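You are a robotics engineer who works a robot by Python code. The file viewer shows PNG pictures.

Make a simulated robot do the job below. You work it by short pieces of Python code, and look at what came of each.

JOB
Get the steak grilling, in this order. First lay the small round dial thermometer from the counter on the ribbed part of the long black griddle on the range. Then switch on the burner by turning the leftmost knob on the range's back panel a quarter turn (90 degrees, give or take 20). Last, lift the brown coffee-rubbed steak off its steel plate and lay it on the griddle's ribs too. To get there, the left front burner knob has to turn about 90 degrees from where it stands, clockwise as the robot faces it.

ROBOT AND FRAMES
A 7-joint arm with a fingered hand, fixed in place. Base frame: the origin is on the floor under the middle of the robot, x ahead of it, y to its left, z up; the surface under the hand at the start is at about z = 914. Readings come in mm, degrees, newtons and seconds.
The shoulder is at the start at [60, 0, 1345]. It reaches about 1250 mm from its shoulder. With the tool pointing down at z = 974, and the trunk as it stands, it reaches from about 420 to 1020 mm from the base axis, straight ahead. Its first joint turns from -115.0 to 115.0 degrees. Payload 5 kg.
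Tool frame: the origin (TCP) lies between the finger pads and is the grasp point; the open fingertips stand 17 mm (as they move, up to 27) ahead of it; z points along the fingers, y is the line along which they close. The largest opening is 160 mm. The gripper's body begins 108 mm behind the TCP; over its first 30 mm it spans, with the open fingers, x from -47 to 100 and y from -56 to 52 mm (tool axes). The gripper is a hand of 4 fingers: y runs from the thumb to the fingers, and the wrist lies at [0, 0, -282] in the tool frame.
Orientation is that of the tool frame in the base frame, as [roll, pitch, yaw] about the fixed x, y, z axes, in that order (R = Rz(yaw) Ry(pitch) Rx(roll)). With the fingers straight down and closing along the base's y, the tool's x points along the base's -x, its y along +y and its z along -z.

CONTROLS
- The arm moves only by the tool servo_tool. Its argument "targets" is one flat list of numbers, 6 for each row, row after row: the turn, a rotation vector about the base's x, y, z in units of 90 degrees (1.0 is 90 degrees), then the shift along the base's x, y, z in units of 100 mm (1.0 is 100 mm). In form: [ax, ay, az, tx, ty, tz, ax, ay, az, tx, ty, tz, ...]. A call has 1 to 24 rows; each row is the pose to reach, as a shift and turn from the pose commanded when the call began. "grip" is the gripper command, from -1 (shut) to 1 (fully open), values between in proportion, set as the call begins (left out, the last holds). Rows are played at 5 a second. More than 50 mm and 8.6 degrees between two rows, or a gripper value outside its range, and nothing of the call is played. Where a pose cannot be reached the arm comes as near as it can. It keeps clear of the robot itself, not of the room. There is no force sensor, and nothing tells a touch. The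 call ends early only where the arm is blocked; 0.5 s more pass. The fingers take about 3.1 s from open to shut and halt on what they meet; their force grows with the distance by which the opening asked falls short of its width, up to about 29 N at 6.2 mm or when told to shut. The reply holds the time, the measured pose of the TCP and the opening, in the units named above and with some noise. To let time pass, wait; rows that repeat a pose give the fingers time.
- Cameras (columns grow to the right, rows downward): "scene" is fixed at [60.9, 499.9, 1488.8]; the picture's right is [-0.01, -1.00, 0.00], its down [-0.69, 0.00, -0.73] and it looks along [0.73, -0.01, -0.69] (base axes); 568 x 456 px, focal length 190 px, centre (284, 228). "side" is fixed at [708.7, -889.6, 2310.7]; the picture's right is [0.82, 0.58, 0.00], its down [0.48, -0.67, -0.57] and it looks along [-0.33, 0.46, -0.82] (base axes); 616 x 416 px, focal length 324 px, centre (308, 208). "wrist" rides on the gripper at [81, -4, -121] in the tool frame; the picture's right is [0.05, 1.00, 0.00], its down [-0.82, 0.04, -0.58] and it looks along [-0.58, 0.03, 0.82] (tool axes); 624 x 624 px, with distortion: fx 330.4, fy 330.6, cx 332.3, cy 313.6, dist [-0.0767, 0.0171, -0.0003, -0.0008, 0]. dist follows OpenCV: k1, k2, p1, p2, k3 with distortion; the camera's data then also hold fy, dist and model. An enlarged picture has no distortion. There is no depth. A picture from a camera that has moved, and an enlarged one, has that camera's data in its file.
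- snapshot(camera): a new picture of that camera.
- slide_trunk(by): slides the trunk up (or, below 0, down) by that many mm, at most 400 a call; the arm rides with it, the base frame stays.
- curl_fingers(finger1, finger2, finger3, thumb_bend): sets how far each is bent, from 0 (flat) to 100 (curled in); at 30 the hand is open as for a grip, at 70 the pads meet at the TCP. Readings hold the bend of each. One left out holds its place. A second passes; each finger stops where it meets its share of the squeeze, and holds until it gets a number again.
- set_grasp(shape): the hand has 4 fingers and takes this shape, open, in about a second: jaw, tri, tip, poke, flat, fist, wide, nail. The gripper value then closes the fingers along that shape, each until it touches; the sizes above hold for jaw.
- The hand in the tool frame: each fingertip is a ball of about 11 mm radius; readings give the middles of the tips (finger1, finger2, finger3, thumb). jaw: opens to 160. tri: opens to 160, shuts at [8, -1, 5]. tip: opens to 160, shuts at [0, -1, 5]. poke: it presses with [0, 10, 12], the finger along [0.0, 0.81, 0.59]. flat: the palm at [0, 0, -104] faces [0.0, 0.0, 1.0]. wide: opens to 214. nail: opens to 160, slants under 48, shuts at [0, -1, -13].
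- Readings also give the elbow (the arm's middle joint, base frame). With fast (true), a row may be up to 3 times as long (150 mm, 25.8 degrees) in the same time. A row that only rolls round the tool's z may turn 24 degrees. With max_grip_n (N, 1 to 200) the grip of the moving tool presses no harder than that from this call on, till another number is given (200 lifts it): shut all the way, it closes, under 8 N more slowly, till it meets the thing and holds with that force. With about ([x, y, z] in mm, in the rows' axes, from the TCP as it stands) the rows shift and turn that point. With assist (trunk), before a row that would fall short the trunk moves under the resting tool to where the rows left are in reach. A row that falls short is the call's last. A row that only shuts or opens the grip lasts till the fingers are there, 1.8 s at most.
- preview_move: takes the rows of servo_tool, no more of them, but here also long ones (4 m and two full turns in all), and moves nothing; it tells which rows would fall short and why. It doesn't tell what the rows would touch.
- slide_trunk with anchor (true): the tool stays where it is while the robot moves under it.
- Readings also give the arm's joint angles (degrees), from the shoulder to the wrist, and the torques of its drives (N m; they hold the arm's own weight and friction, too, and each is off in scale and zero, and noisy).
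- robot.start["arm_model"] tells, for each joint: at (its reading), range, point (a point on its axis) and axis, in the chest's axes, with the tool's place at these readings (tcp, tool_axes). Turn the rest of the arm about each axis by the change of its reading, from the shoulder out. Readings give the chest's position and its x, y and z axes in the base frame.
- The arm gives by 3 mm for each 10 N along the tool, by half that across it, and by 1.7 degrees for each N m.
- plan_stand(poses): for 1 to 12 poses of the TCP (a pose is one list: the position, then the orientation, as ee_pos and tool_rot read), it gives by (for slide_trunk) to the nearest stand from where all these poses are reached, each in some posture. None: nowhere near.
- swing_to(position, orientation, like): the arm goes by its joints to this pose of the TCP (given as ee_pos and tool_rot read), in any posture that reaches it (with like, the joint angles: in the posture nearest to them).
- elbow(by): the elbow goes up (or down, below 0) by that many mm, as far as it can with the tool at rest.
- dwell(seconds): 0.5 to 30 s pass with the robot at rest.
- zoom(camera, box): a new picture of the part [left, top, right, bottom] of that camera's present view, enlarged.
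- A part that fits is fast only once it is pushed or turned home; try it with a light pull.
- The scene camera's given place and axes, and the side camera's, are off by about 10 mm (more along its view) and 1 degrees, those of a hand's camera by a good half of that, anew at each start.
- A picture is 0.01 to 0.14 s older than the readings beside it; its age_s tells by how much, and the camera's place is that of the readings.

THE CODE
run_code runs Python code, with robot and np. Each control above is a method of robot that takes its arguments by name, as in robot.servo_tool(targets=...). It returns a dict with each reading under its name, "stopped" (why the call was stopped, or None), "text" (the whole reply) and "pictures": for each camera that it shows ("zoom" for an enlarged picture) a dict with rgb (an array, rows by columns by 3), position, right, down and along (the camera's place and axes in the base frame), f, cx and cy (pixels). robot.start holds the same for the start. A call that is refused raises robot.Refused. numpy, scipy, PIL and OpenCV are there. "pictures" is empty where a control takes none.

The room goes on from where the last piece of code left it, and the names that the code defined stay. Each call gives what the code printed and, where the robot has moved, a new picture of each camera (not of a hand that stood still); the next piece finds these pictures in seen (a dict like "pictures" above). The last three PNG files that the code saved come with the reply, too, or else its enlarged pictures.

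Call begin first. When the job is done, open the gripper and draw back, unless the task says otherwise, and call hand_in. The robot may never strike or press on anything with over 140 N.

Request:
begin()

```text
The code runs in /workdir/runs/start0.
clock: 0.0
ee_pos: [684.6, 272.0, 1244.7]
tool_rot: [-180.0, 0.1, -179.9]
finger_gap: 159.9
shape: jaw
bend: [30.0, 30.0, 30.0, 30.0]
fingertips: [[31.3, 90.7, 6.3], [0.4, 90.2, 7.6], [-31.2, 90.2, 6.6], [0.2, -92.0, 3.3]]
joint angles: [-24.6, 29.2, -1.5, 96.4, 0.9, 54.4, -67.2]
joint torques: [2.55, -39.68, 0.62, -16.05, 0.01, 0.28, -0.46]
elbow: [315.8, 116.6, 1761.1]
trunk travel left (down, up): [-700.0, 290.0]
chest position: [-0.5, -0.0, 1345.4]
chest axes: [[1.0, 0.0004, -0.0001], [-0.0004, 1.0, -0.0002], [0.0001, 0.0002, 1.0]]
at 0 s; pictures: scene, wrist, side
```

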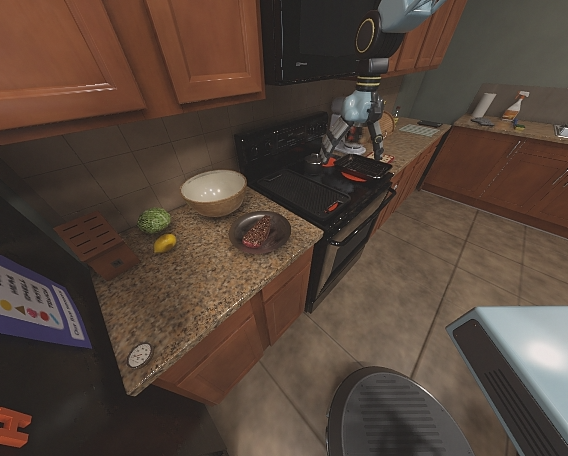

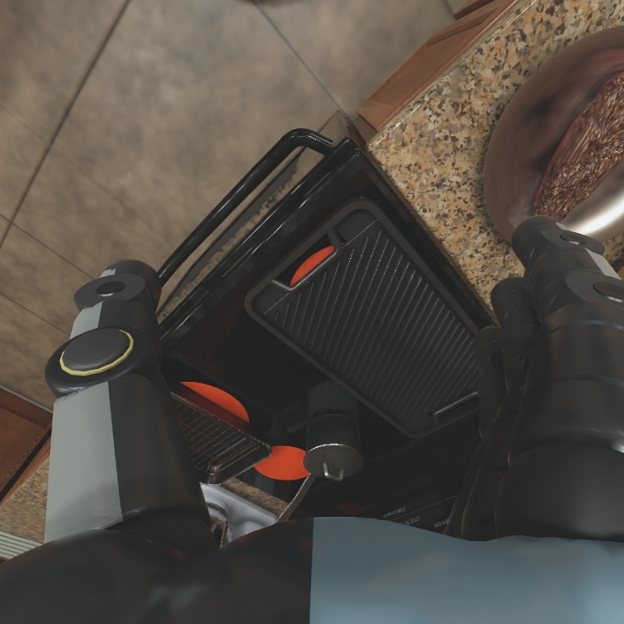

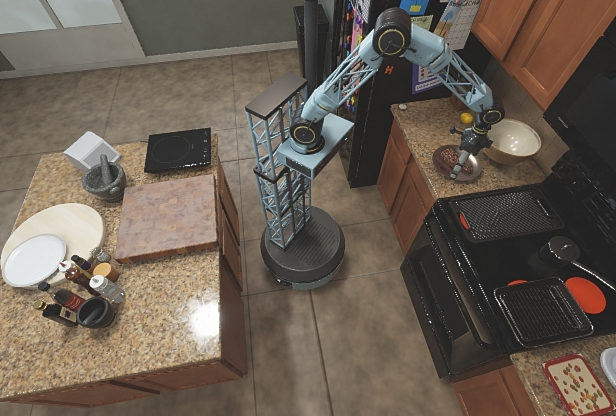

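```python
import json
s=robot.start
for k,v in s.items():
    if k!='pictures': print(k, v if k!='text' else '')
for c,p in s['pictures'].items():
    print(c,{k:v for k,v in p.items() if k!='rgb'})
r=robot.zoom(camera='scene',box=[230,100,400,240])
r=robot.zoom(camera='scene',box=[100,310,190,400])
r=robot.zoom(camera='side',box=[430,140,616,320])
```

```text
stopped None
text 
clock 0.0
ee_pos [684.6, 272.0, 1244.7]
tool_rot [-180.0, 0.1, -179.9]
finger_gap 159.9
shape jaw
bend [30.0, 30.0, 30.0, 30.0]
fingertips [[31.3, 90.7, 6.3], [0.4, 90.2, 7.6], [-31.2, 90.2, 6.6], [0.2, -92.0, 3.3]]
joint angles [-24.6, 29.2, -1.5, 96.4, 0.9, 54.4, -67.2]
joint torques [2.55, -39.68, 0.62, -16.05, 0.01, 0.28, -0.46]
elbow [315.8, 116.6, 1761.1]
trunk travel left (down, up) [-700.0, 290.0]
chest position [-0.5, -0.0, 1345.4]
chest axes [[1.0, 0.0004, -0.0001], [-0.0004, 1.0, -0.0002], [0.0001, 0.0002, 1.0]]
arm_model {'at': [-24.64, 29.19, -1.5, 96.39, 0.9, 54.44, -67.21], 'range': [[-112.0, 112.0], [-18.0, 155.0], [-147.0, 147.0], [2.0, 147.0], [-164.0, 164.0], [-115.0, 115.0], [-172.0, 172.0]], 'point': [[59.9, -0.2, -99.9], [59.9, -0.2, 0.1], [126.3, 30.2, 130.8], [315.9, 115.9, 414.9], [449.4, 172.7, 364.2], [684.3, 271.6, 182.0], [684.3, 271.6, 112.0]], 'axis': [[0.0001, 0.0002, -1.0], [-0.4169, 0.909, 0.0001], [0.4432, 0.2032, 0.8731], [-0.396, 0.9182, -0.0126], [0.7499, 0.3154, -0.5815], [-0.3876, 0.9218, 0.0002], [0.0, 0.0002, -1.0]], 'slides': [False, False, False, False, False, False, False], 'tcp': [684.3, 271.6, -99.7], 'tool_axes': [[-1.0, -0.0002, 0.0], [-0.0002, 1.0, 0.0002], [0.0, 0.0002, -1.0]]}
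scene {'position': array([  60.9,  499.9, 1488.8]), 'right': array([-0.0069, -1.    ,  0.    ]), 'down': array([-0.6871,  0.0048, -0.7266]), 'along': array([ 0.7266, -0.005 , -0.6871]), 'f': 190.3, 'cx': 284.0, 'cy': 228.0, 'age_s': 0.028}
wrist {'position': array([ 603.8,  268.1, 1366. ]), 'right': array([-0.0516,  0.9986,  0.001 ]), 'down': array([0.8154, 0.0415, 0.5774]), 'along': array([ 0.5766,  0.0306, -0.8164]), 'f': 330.4, 'cx': 332.3, 'cy': 313.6, 'fy': 330.6, 'dist': array([-0.0767,  0.0171, -0.0003, -0.0008,  0.    ]), 'model': 'radial', 'age_s': 0.04}
side {'position': array([ 708.7, -889.6, 2310.7]), 'right': array([0.8154, 0.5789, 0.    ]), 'down': array([ 0.4766, -0.6712, -0.5678]), 'along': array([-0.3287,  0.4629, -0.8232]), 'f': 323.6, 'cx': 308.0, 'cy': 208.0, 'age_s': 0.022}
at 0 s; pictures: 002_zoom.png, 003_zoom.png, 004_zoom.png
```

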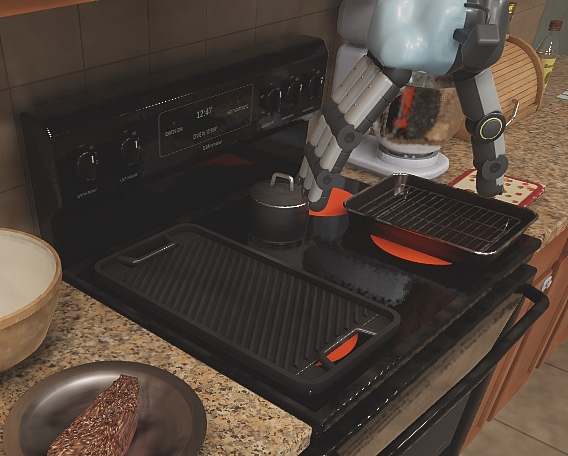

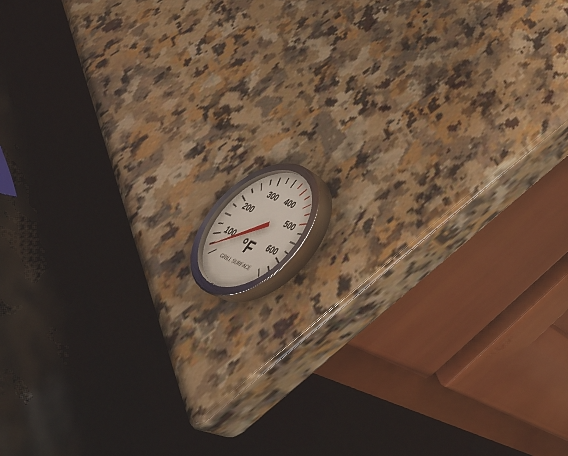

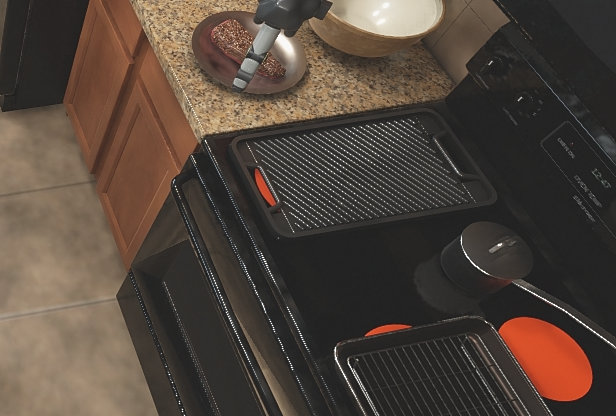

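```python
import cv2
from PIL import Image, ImageDraw
from scipy.spatial.transform import Rotation as Rot
np.set_printoptions(precision=2,suppress=True)
def ray(p,u,v):
    if 'dist' in p and p.get('dist') is not None and np.any(np.array(p['dist'])!=0):
        K=np.array([[p['f'],0,p['cx']],[0,p.get('fy',p['f']),p['cy']],[0,0,1.]])
        x,y=cv2.undistortPoints(np.array([[[u,v]]],float),K,np.array(p['dist'],float))[0,0]
    else:
        x=(u-p['cx'])/p['f']; y=(v-p['cy'])/p.get('fy',p['f'])
    d=x*np.array(p['right'])+y*np.array(p['down'])+np.array(p['along'])
    return np.array(p['position'],float), d/np.linalg.norm(d)
def onz(p,u,v,z):
    o,d=ray(p,u,v); return o+d*(z-o[2])/d[2]
def proj(p,X):
    X=np.array(X,float)-np.array(p['position'])
    c=np.array([X@p['right'],X@p['down'],X@p['along']])
    x,y=c[0]/c[2],c[1]/c[2]
    if 'dist' in p and p.get('dist') is not None:
        k1,k2,p1,p2,k3=p['dist']; r2=x*x+y*y; g=1+k1*r2+k2*r2*r2+k3*r2**3
        x,y=x*g+2*p1*x*y+p2*(r2+2*x*x), y*g+p1*(r2+2*y*y)+2*p2*x*y
    return np.array([p['cx']+p['f']*x,p['cy']+p.get('fy',p['f'])*y])
def tri(obs):
    A=np.zeros((3,3));b=np.zeros(3);rs=[]
    for p,u,v in obs:
        o,d=ray(p,u,v);M=np.eye(3)-np.outer(d,d);A+=M;b+=M@o;rs.append((o,M))
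    X=np.linalg.solve(A,b)
    return X,[round(float(np.linalg.norm(M@(X-o))),1) for o,M in rs]
S0=robot.start['pictures']
zs1=robot.zoom(camera='scene',box=[236,115,296,175])['pictures']['zoom']
zd1=robot.zoom(camera='side',box=[375,85,435,135])['pictures']['zoom']
zd2=robot.zoom(camera='side',box=[556,140,616,200])['pictures']['zoom']
print({k:v for k,v in zs1.items() if k!='rgb'}, zs1['rgb'].shape)
print('therm',tri([(S0['scene'],139.5,354.5),(S0['side'],403,106)]))
print('corner',tri([(S0['scene'],323,233),(S0['side'],437,198)]))
```

```text
{'position': array([  60.9,  499.9, 1488.8]), 'right': array([-0.01, -1.  ,  0.  ]), 'down': array([-0.69,  0.  , -0.73]), 'along': array([ 0.73, -0.01, -0.69]), 'f': 1446.6, 'cx': 420.8, 'cy': 858.8, 'age_s': 0.028} (456, 568, 3)
therm (array([198.65, 858.6 , 959.85]), [17.8, 17.8])
corner (array([664.42, 335.34, 907.85]), [18.9, 18.9])
at 0 s; pictures: 005_zoom.png, 006_zoom.png, 007_zoom.png
```

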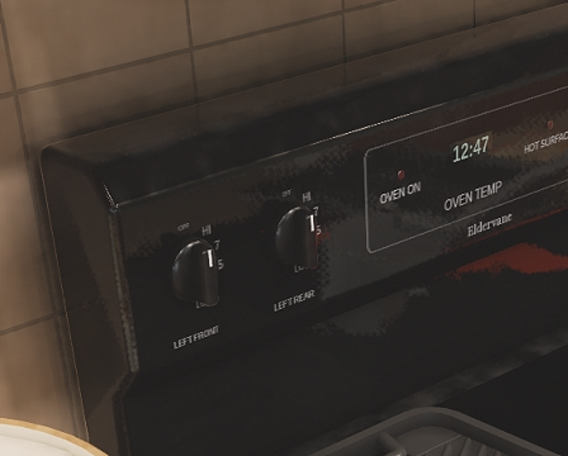

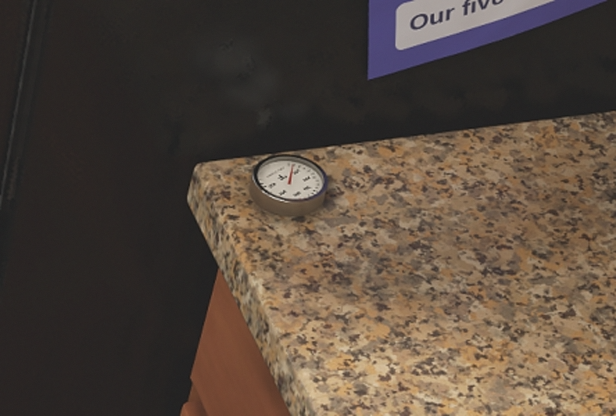

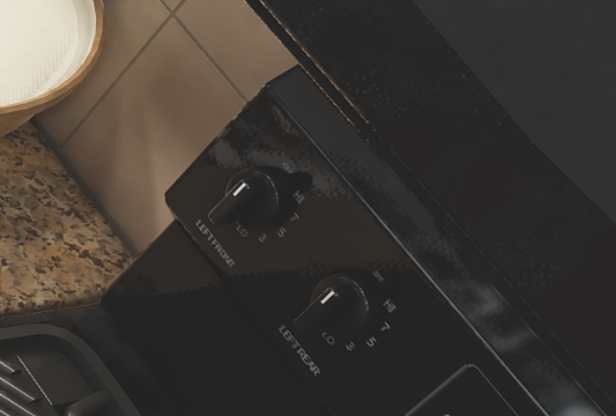

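```python
sc,sd,wr=S0['scene'],S0['side'],S0['wrist']
print('therm scene',onz(sc,139.5,354.5,930),'side',onz(zd1,289,178,930))
print('counter corner near range: scene',onz(sc,323,233,914),'side',onz(sd,437,198,914),'wrist',onz(wr,368,143,914))
print('counter corner near fridge: scene',onz(sc,127,391,914),'side',onz(zd1,196,165,914))
print('counter left edge: scene',onz(sc,93,280,914),'side',onz(zd1,600,113,914))
print('knob',tri([(zs1,207,272),(zd2,230,205)]))
print('knob2',tri([(zs1,310,237),(zd2,320,312)]))
print('steak',onz(sc,257,233,950),onz(sd,453,158,950))
print('griddle wrist',[onz(wr,*q,940) for q in [(365,195),(243,305),(410,440)]])
print('griddle side',[onz(sd,*q,940) for q in [(447,198),(468,243),(565,229),(540,184)]])
print('cabinet bottom corner scene ray',ray(sc,265,98),ray(sc,180,104))
r=robot.zoom(camera='side',box=[330,0,616,200])
r=robot.zoom(camera='scene',box=[0,0,400,320])
```

```text
therm scene [192.28 861.66 930.  ] side [195.53 915.51 930.  ]
counter corner near range: scene [636.47 329.12 914.  ] side [676.84 348.93 914.  ] wrist [660.81 316.16 914.  ]
counter corner near fridge: scene [124.01 861.66 914.  ] side [121.09 907.78 914.  ]
counter left edge: scene [ 415.12 1148.91  914.  ] side [ 361.28 1159.94  914.  ]
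knob (array([1096.22,  656.98, 1106.17]), [23.5, 23.5])
knob2 (array([1165.64,  588.3 , 1105.87]), [24.8, 24.8])
steak [602.24 604.43 950.  ] [640.3 638.6 950. ]
griddle wrist [array([718.38, 316.09, 940.  ]), array([895.38, 144.3 , 940.  ]), array([1238.03,  473.62,  940.  ])]
griddle side [array([720.3 , 356.31, 940.  ]), array([903.96, 158.68, 940.  ]), array([1266.21,  511.46,  940.  ]), array([1095.72,  738.41,  940.  ])]
cabinet bottom corner scene ray (array([  60.9,  499.9, 1488.8]), array([ 0.98,  0.08, -0.16])) (array([  60.9,  499.9, 1488.8]), array([ 0.9 ,  0.41, -0.16]))
at 0 s; pictures: 008_zoom.png, 009_zoom.png
```

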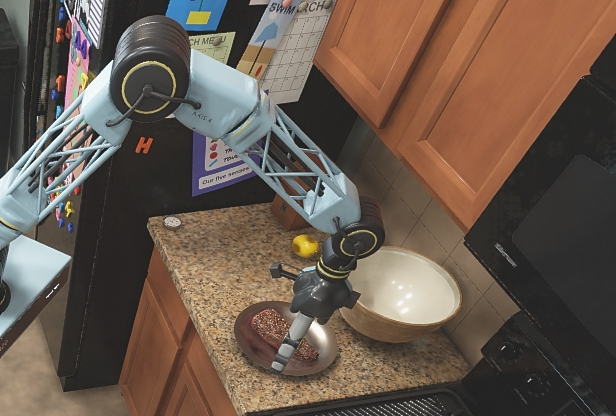

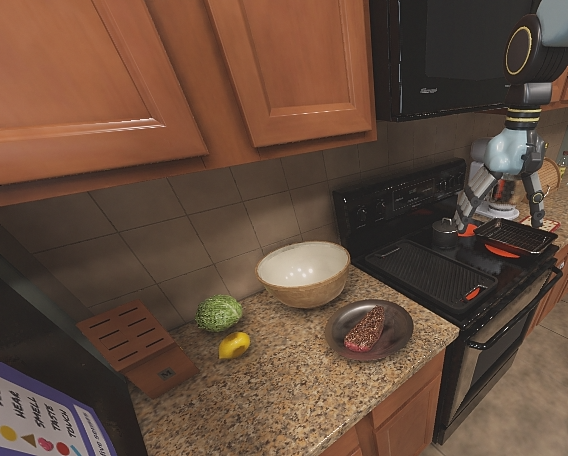

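```python
s2=np.sqrt(.5)
A=np.array([s2,s2,0]);B=np.array([-s2,s2,0]);Z=np.array([0,0,1.])
def W(a,b,z): return a*A+b*B+z*Z
def RM(X): X=np.array(X,float); return np.array([X@A,X@B,X[2]])
def Rof(rpy): return Rot.from_euler('xyz',rpy,degrees=True).as_matrix()
def rpy(R): return Rot.from_matrix(R).as_euler('xyz',degrees=True)
def Rzx(z,x):
    z=np.array(z,float);z/=np.linalg.norm(z);x=np.array(x,float);x=x-(x@z)*z;x/=np.linalg.norm(x)
    return np.column_stack([x,np.cross(z,x),z])
def rot(ax,deg): ax=np.array(ax,float); return Rot.from_rotvec(ax/np.linalg.norm(ax)*np.radians(deg)).as_matrix()
st={'p':np.array(robot.start['ee_pos'],float),'R':Rof(robot.start['tool_rot']),'last':robot.start}
def rows_to(p,R,step=35,astep=7,p0=None,R0=None):
    p0=st['p'] if p0 is None else p0; R0=st['R'] if R0 is None else R0
    d=np.array(p,float)-p0; rv=Rot.from_matrix(R@R0.T).as_rotvec()
    n=max(1,int(np.ceil(np.linalg.norm(d)/step)),int(np.ceil(np.degrees(np.linalg.norm(rv))/astep)))
    return [(p0+d*i/n, Rot.from_rotvec(rv*i/n).as_matrix()@R0) for i in range(1,n+1)]
def flat(poses):
    out=[]
    for p,R in poses:
        out+=list(Rot.from_matrix(R@st['R'].T).as_rotvec()/(np.pi/2))+list((p-st['p'])/100)
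    return [float(x) for x in out]
def show(r):
    print('t',r['clock'],'pos',r['ee_pos'],'room',RM(r['ee_pos']),'rot',r['tool_rot'],'gap',r['finger_gap'],'stopped',r['stopped'])
    print('  q',r['joint angles'],'tq',r['joint torques'],'elbow',RM(r['elbow']),'chest z',r['chest position'][2])
def sync(r):
    st['p']=np.array(r['ee_pos'],float);st['R']=Rof(r['tool_rot']);st['last']=r
def play(poses,quiet=False,**kw):
    r=None
    for i in range(0,len(poses),24):
        ch=poses[i:i+24]
        r=robot.servo_tool(targets=flat(ch),**kw)
        st['last']=r
        err=np.linalg.norm(np.array(r['ee_pos'])-ch[-1][0])
        if r['stopped'] or err>12:
            print('!!',r['text']);sync(r);return r
        st['p'],st['R']=ch[-1][0].copy(),ch[-1][1].copy()
    if not quiet: show(r)
    return r
def move(p,R=None,step=35,astep=7,**kw):
    R=st['R'] if R is None else R
    return play(rows_to(p,R,step,astep),**kw)
def prev(poses):
    r=robot.preview_move(targets=flat(poses)); print(r['text']); return r
print('fridge foot',RM(onz(sd,349,187,0)),RM(onz(sd,377,185,0)))
Rlook=Rzx(-Z,-B)
print(rpy(Rlook))
prev(rows_to(W(690,300,1130),Rlook))
Rk=Rzx(A,Z)
print(robot.plan_stand(poses=[list(W(1235,-310,1106))+list(rpy(Rzx(A-0.1*Z,Z)))]))
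```

```text
fridge foot [544.23 607.16   0.  ] [801.56 587.04   0.  ]
[180.   0. -45.]
every row is in reach
fingertips at the last pose, as now bent (base frame): [[233.0, 615.0, 1123.0], [212.0, 636.0, 1123.0], [191.0, 658.0, 1123.0], [341.0, 765.0, 1126.0]]
{'stopped': None, 'text': 'by: None', 'by': None, 'pictures': {}}
at 0 s; pictures: scene, wrist, side
```

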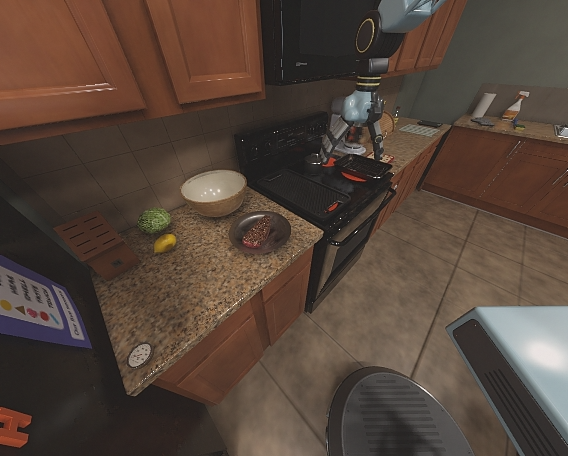

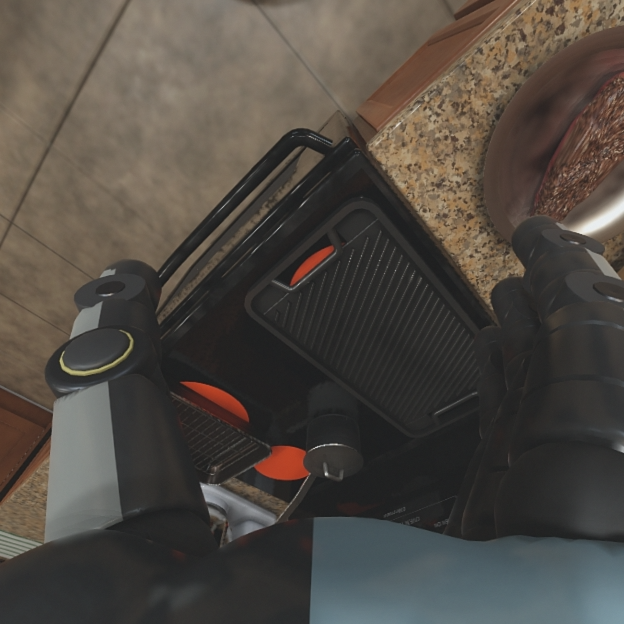

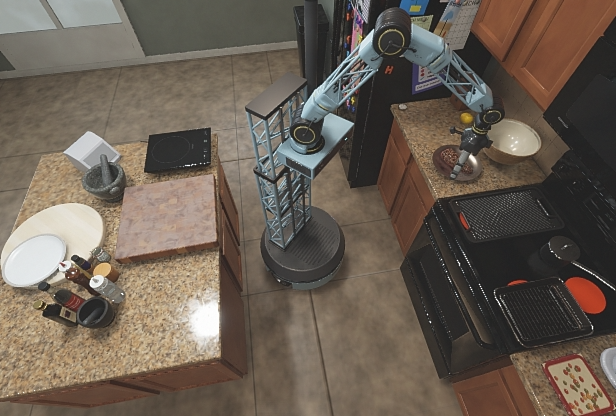

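```python
def tilt(deg,xdir=-A,toward=A):
    z=-Z*np.cos(np.radians(deg))+toward*np.sin(np.radians(deg))
    return Rzx(z,xdir)
V={}
def snap(name):
    p=robot.snapshot(camera='wrist')['pictures']['wrist']; V[name]=p
    Image.fromarray(p['rgb']).save(f'{name}.png'); return p
def zoomw(name,X,half=52):
    p=robot.snapshot(camera='wrist')['pictures']['wrist']
    u,v=proj(p,X)
    u=min(max(u,half),624-half);v=min(max(v,half),624-half)
    z=robot.zoom(camera='wrist',box=[int(u-half),int(v-half),int(u+half),int(v+half)])['pictures']['zoom']
    V[name]=z; Image.fromarray(z['rgb']).save(f'{name}.png'); return z
V['w0']=wr
r=move(W(800,-400,1200),tilt(30))
snap('k1'); zoomw('k1z',W(1240,-340,1106),70)
```

```text
t 2.1 pos [848.5, 284.5, 1202.4] room [ 801.15 -398.81 1202.4 ] rot [179.9, 29.7, -135.0] gap 159.9 stopped None
  q [1.6, 39.6, 23.7, 93.5, 0.6, 23.4, -121.8] tq [2.5, -43.98, 6.71, -15.23, 0.27, -0.6, -0.32] elbow [ 296.98 -282.56 1705.1 ] chest z 1345.5
at 2 s; pictures: scene, wrist, side, k1.png, k1z.png
```

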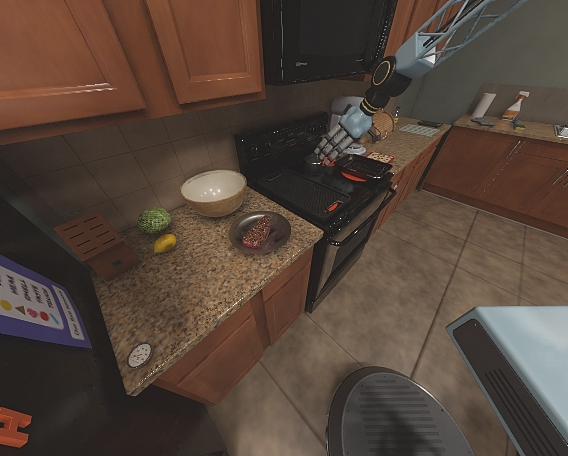

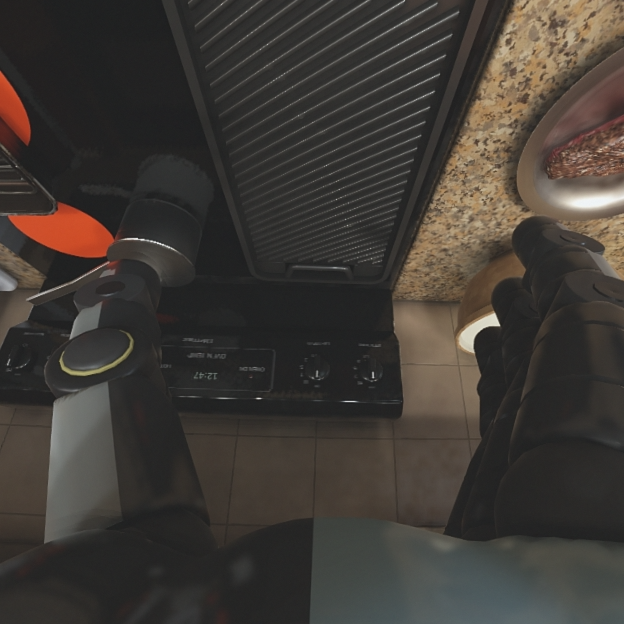

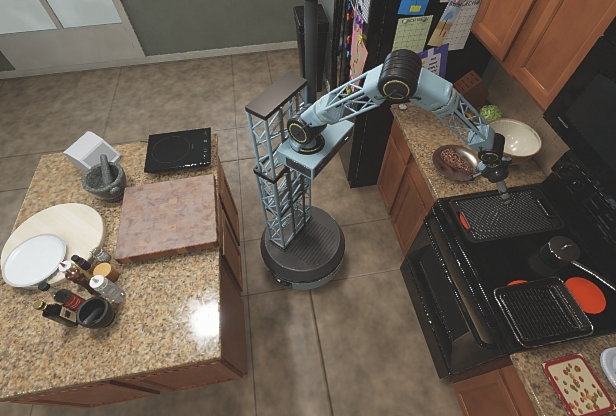

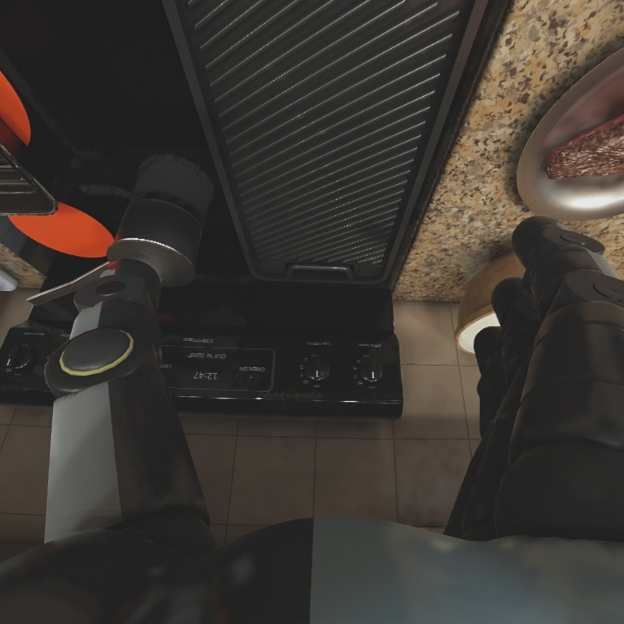

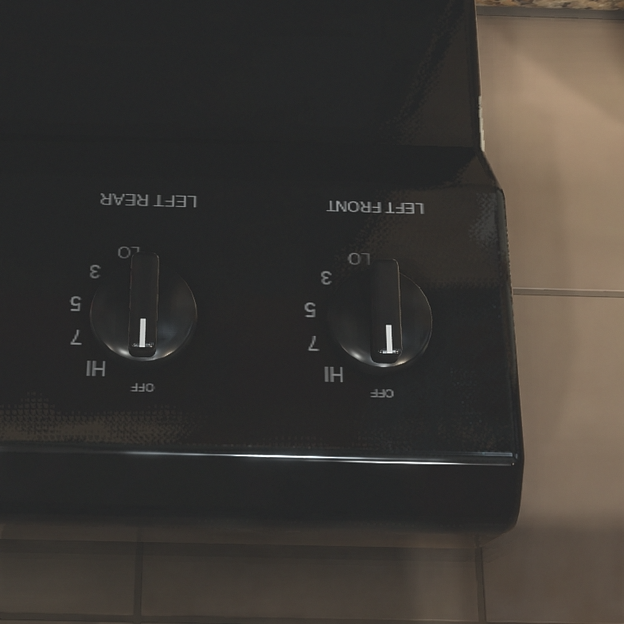

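```python
Rv=rot(Z,-25)@tilt(30)
r=move(W(820,-170,1180),Rv)
snap('k2'); zoomw('k2z',W(1240,-325,1100),70)
```

```text
t 4.0 pos [697.5, 459.0, 1180.0] room [ 817.77 -168.64 1180.  ] rot [-179.7, 29.8, -160.0] gap 159.9 stopped None
  q [-44.4, 33.7, -6.8, 104.3, -23.6, 15.3, -49.0] tq [2.65, -40.69, -0.75, -15.01, -0.15, -0.52, -0.39] elbow [ 351.79  -51.27 1737.7 ] chest z 1345.3
at 4 s; pictures: scene, wrist, side, k2.png, k2z.png
```

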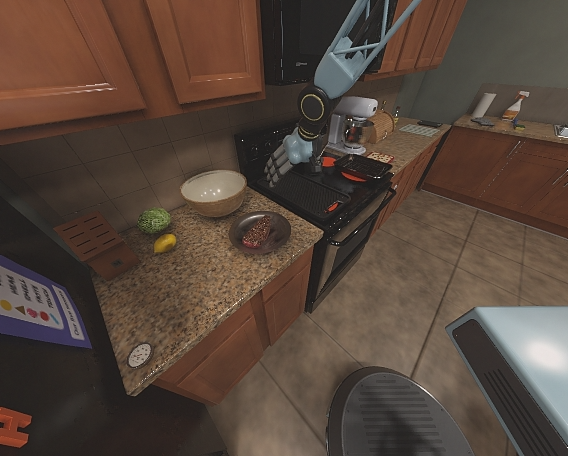

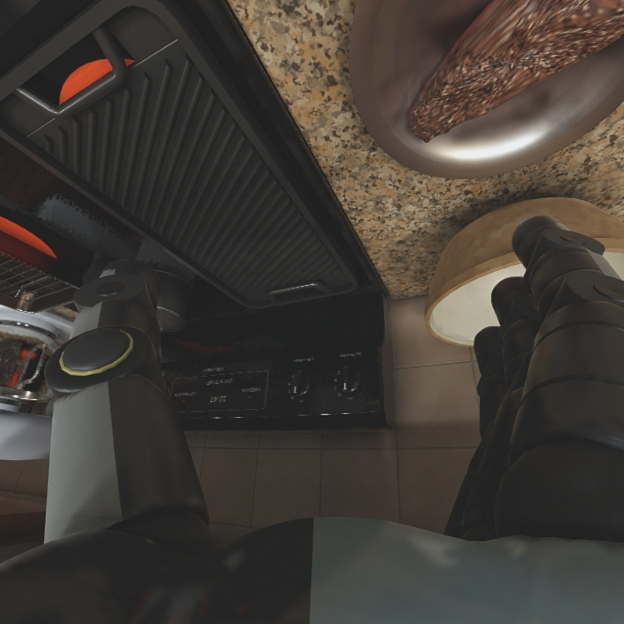

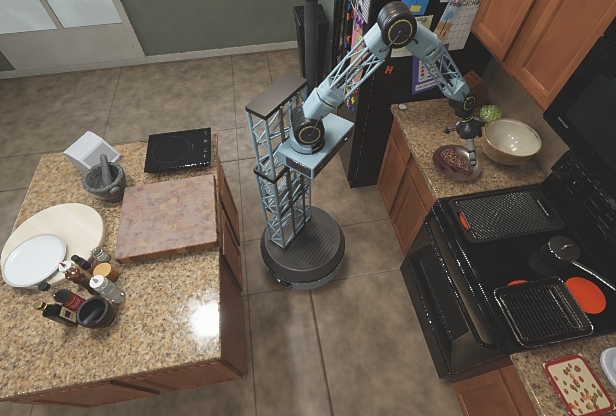

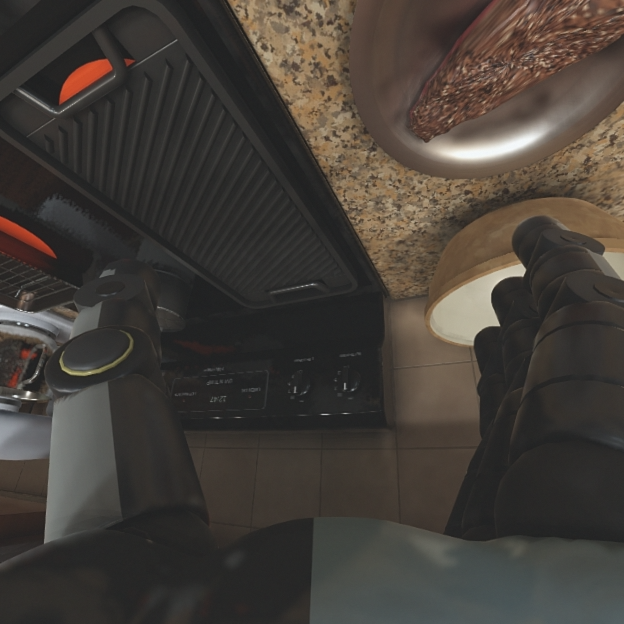

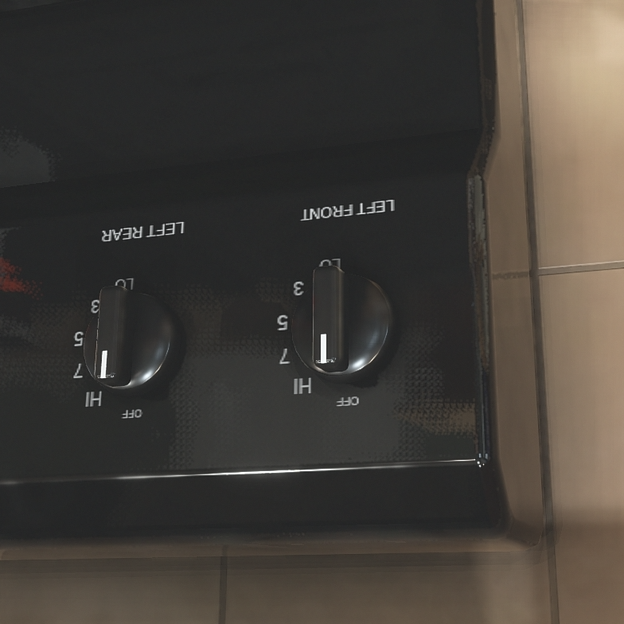

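```python
def T(*obs):
    X,e=tri([(V[n],u,v) for n,u,v in obs]); return RM(X),e
print('mark top',T(('k1z',389,352),('k2z',323,362)))
print('mark bottom',T(('k1z',389,325),('k2z',323.5,334)))
print('OFF',T(('k1z',382,393),('k2z',347.5,401)))
print('5',T(('k1z',310,310),('k2z',282.5,322.5)))
print('LEFT FRONT L',T(('k1z',423,203),('k2z',394,200)))
print('LEFT FRONT T',T(('k1z',327,212),('k2z',301,220)))
print('OFF2',T(('k1z',142.5,387),('k2z',132,413)))
print('mark2 top',T(('k1z',142.5,347),('k2z',103,378)))
print('griddle handle back',T(('k1',289,268),('k2',271,292)),T(('k1',351,270),('k2',322,284)))
print('steak tip',T(('k1',547,176),('k2',427,141)))
r=move(W(800,-20,1170),tilt(0))
snap('s1')
```

```text
mark top (array([1219.  , -312.02, 1127.3 ]), [0.8, 0.8])
mark bottom (array([1218.56, -311.78, 1116.73]), [0.8, 0.8])
OFF (array([1244.38, -311.11, 1137.46]), [0.9, 0.9])
5 (array([1244.8 , -339.7 , 1104.38]), [0.9, 0.9])
LEFT FRONT L (array([1244.88, -291.39, 1056.43]), [0.7, 0.7])
LEFT FRONT T (array([1244.61, -332.28, 1061.68]), [1.2, 1.2])
OFF2 (array([1245.  , -406.63, 1138.01]), [1.0, 1.0])
mark2 top (array([1219.08, -407.13, 1128.53]), [0.9, 0.9])
griddle handle back (array([1198.97, -468.62,  925.41]), [3.1, 3.1]) (array([1194.41, -351.85,  929.43]), [0.8, 0.8])
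steak tip (array([ 952.82, -119.89,  926.88]), [0.7, 0.7])
t 5.7 pos [580.4, 550.9, 1170.2] room [ 799.95  -20.86 1170.2 ] rot [-179.5, -0.1, -134.8] gap 159.9 stopped None
  q [-34.9, 42.6, 18.2, 85.2, -15.4, 54.9, -77.6] tq [2.47, -45.13, 5.18, -15.45, -0.09, 0.29, -0.46] elbow [ 408.21  -90.01 1683.2 ] chest z 1345.4
at 6 s; pictures: scene, wrist, side, s1.png
```

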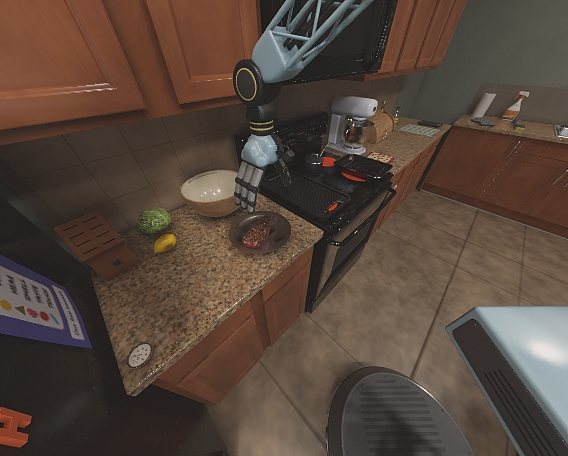

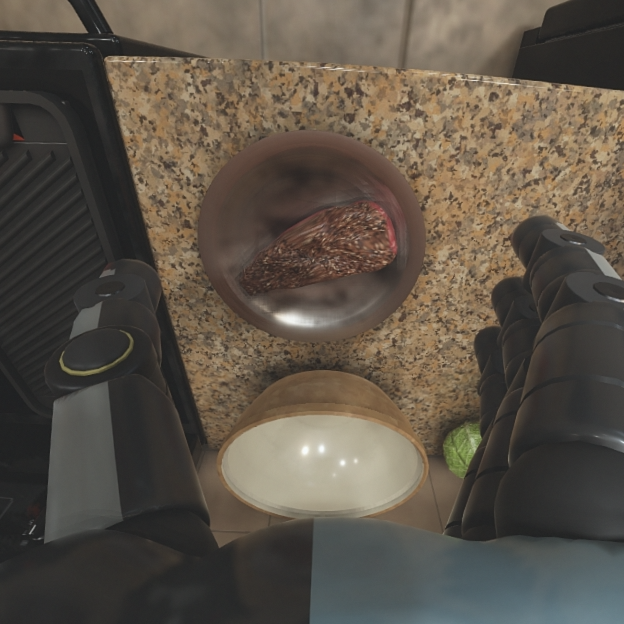

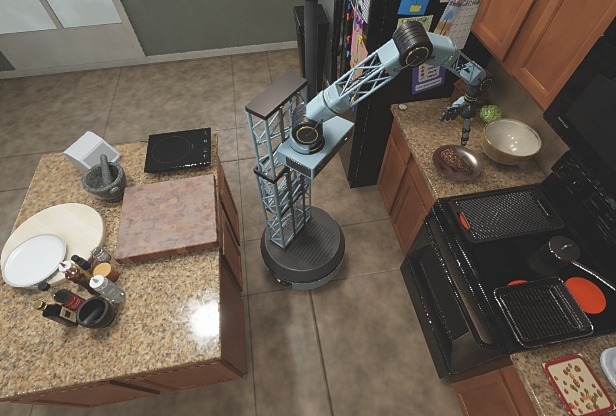

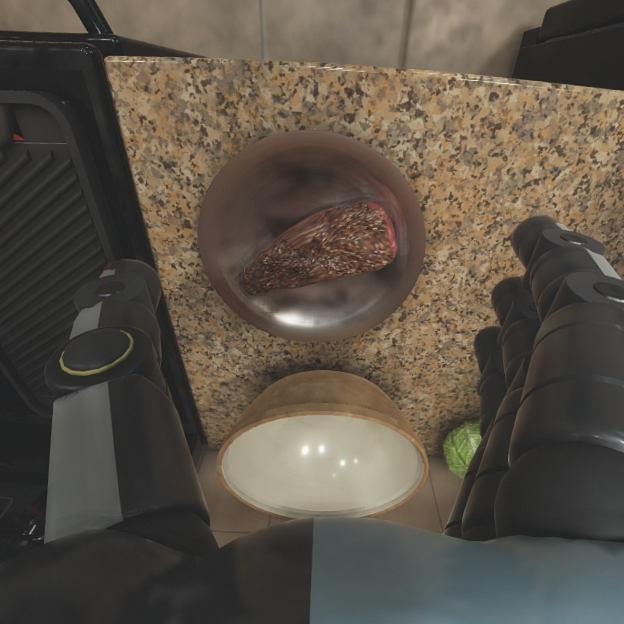

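```python
for a in (1205,1215,1222,1228):
  for yaw in (0,-8):
    zt=rot(Z,yaw)@A
    ps=[list(W(a,-311.5,1105))+list(rpy(rot(zt,k)@Rzx(zt,Z))) for k in (0,45,90)]
    print(a,yaw,robot.plan_stand(poses=ps)['by'])
zoomw('s1z',W(900,-40,940),110)
r=move(W(720,290,1130),Rlook)
snap('t1')
```

```text
solution.py:74: UserWarning: Gimbal lock detected. Setting third angle to zero since it is not possible to uniquely determine all angles.
1205 0 None
1205 -8 -200.0
1215 0 None
1215 -8 None
1222 0 None
1222 -8 None
1228 0 None
1228 -8 None
t 9.4 pos [304.1, 715.5, 1130.8] room [ 720.97  290.9  1130.8 ] rot [-179.8, -0.1, -44.9] gap 159.9 stopped None
  q [-46.8, 49.9, 38.7, 86.7, -35.5, 56.0, -129.4] tq [2.64, -46.2, 10.7, -12.78, -0.04, 0.36, -0.41] elbow [ 445.27   -5.87 1639.5 ] chest z 1345.4
at 9 s; pictures: scene, wrist, side, s1z.png, t1.png
```

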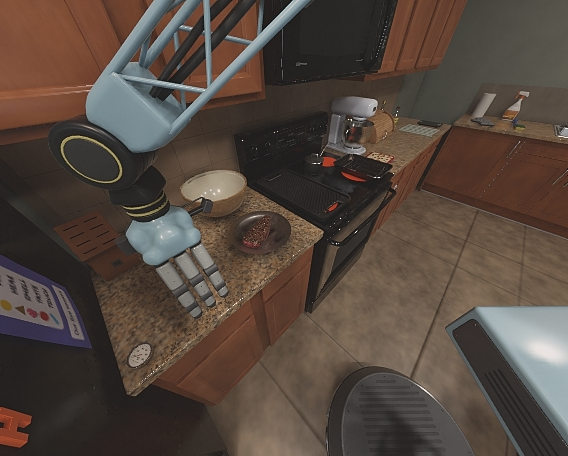

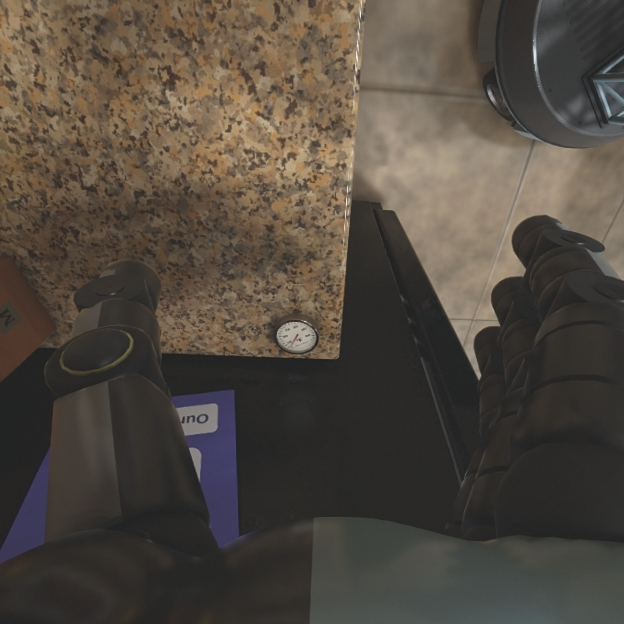

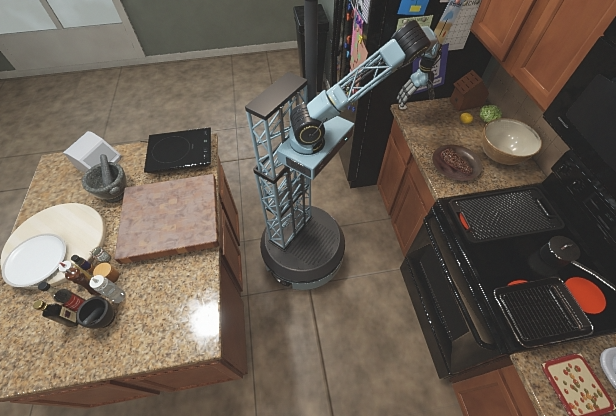

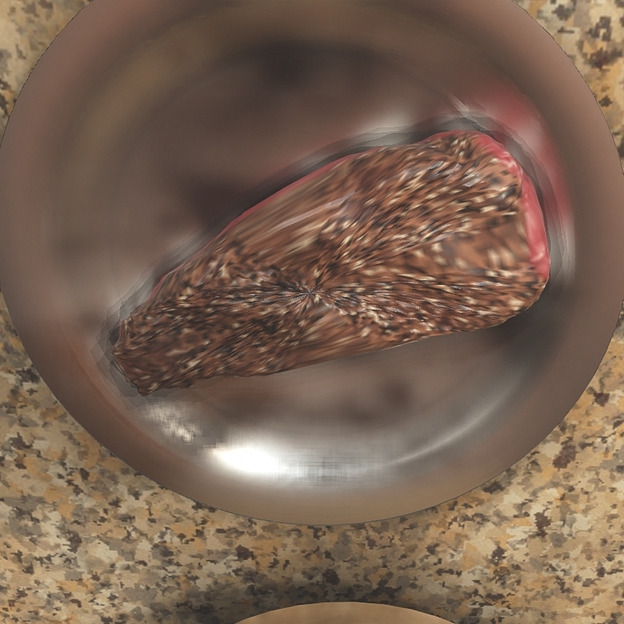

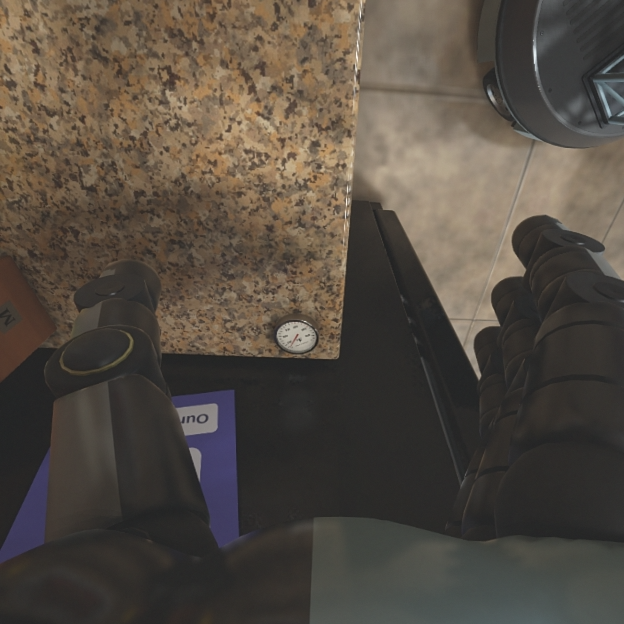

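```python
X=onz(V['t1'],297,337,930);print(RM(X))
zoomw('t1z',X,70)
r=move(W(745,410,1060),Rlook)
snap('t2');zoomw('t2z',X,100)
```

```text
[754.71 474.82 930.  ]
t 10.9 pos [237.1, 817.9, 1059.7] room [ 746.    410.69 1059.7 ] rot [180.0, -0.3, -45.0] gap 159.9 stopped None
  q [-58.9, 62.2, 36.1, 69.8, -37.5, 59.6, -126.0] tq [2.15, -52.29, 10.1, -12.42, -0.11, 0.49, -0.38] elbow [ 482.11   91.5  1547.7 ] chest z 1345.4
at 11 s; pictures: scene, wrist, side, t1z.png, t2.png, t2z.png
```

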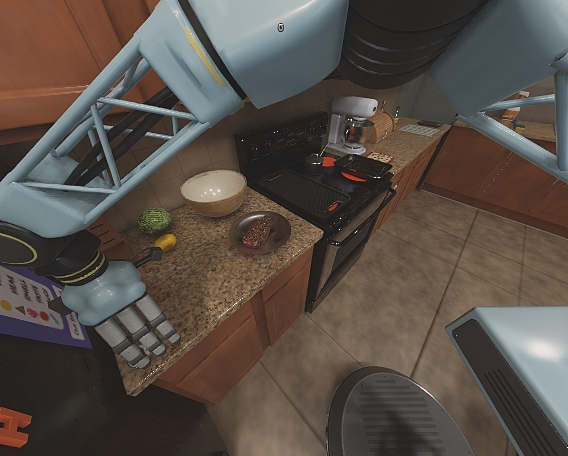

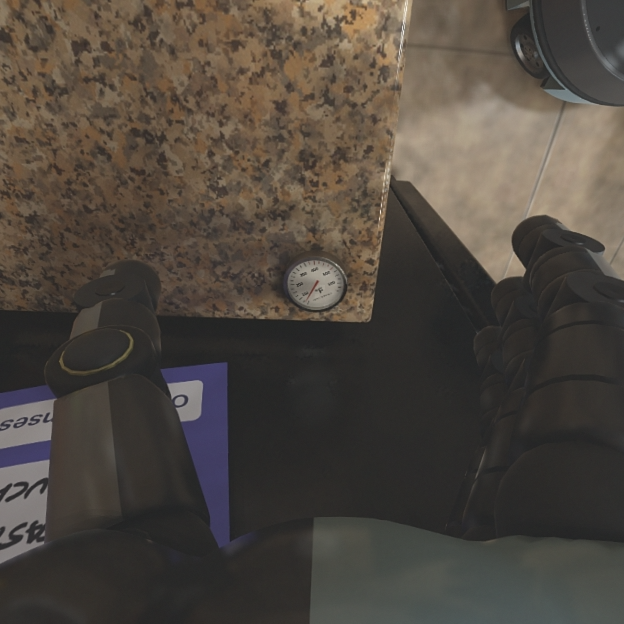

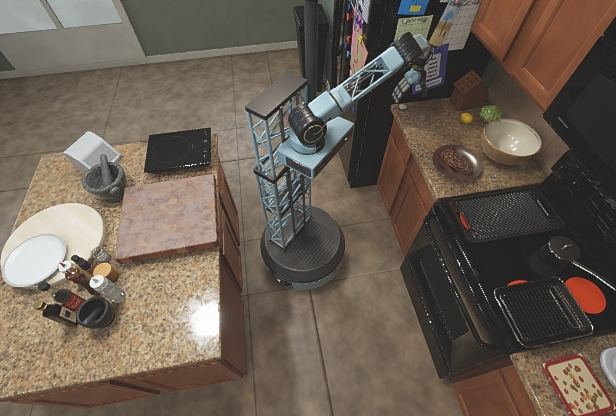

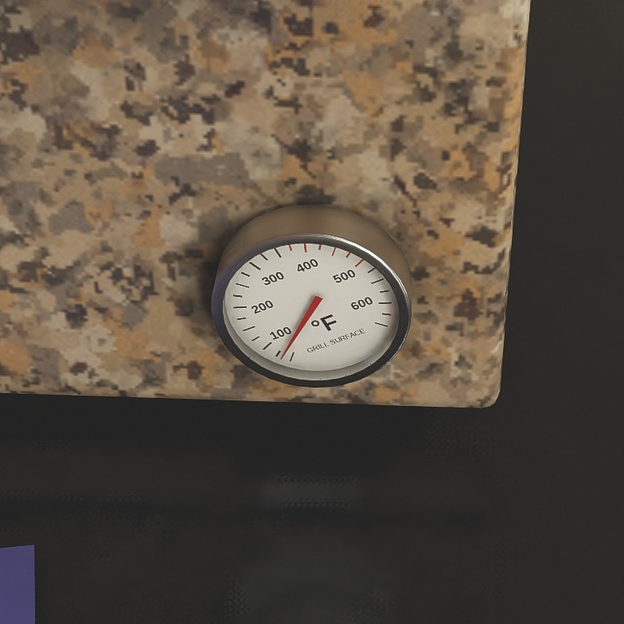

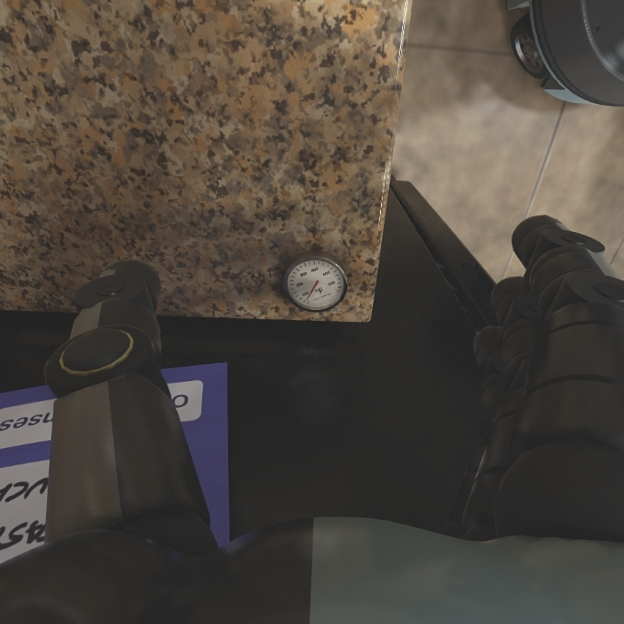

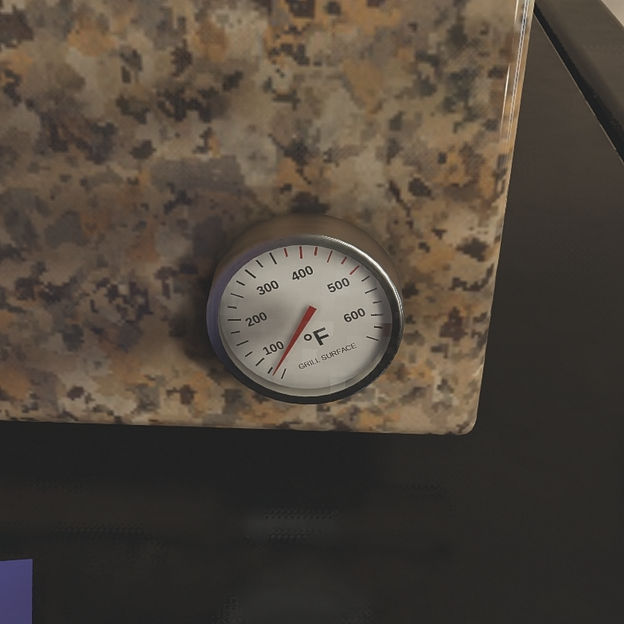

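```python
r=move(W(690,390,1060),rot(Z,-40)@Rlook)
snap('t3');zoomw('t3z',X,100)
r=move(W(740,330,1040),rot(Z,-85)@Rlook)
snap('t4')
```

```text
t 12.6 pos [211.5, 764.5, 1060.4] room [ 690.14  391.03 1060.4 ] rot [-179.8, 0.0, -85.4] gap 159.9 stopped None
  q [-61.6, 54.1, 27.9, 82.7, -29.7, 50.4, -86.0] tq [2.92, -49.24, 8.6, -12.88, -0.14, 0.32, -0.43] elbow [ 446.26  100.06 1606.2 ] chest z 1346.2
t 14.4 pos [289.0, 757.0, 1039.9] room [ 739.63  330.93 1039.9 ] rot [-180.0, -0.4, -130.3] gap 159.9 stopped None
  q [-62.5, 54.8, 17.3, 80.0, -18.8, 48.3, -54.1] tq [2.23, -50.73, 5.94, -13.41, -0.12, 0.22, -0.45] elbow [ 450.92   98.64 1597.8 ] chest z 1346.5
at 14 s; pictures: scene, wrist, side, t3.png, t3z.png, t4.png
```

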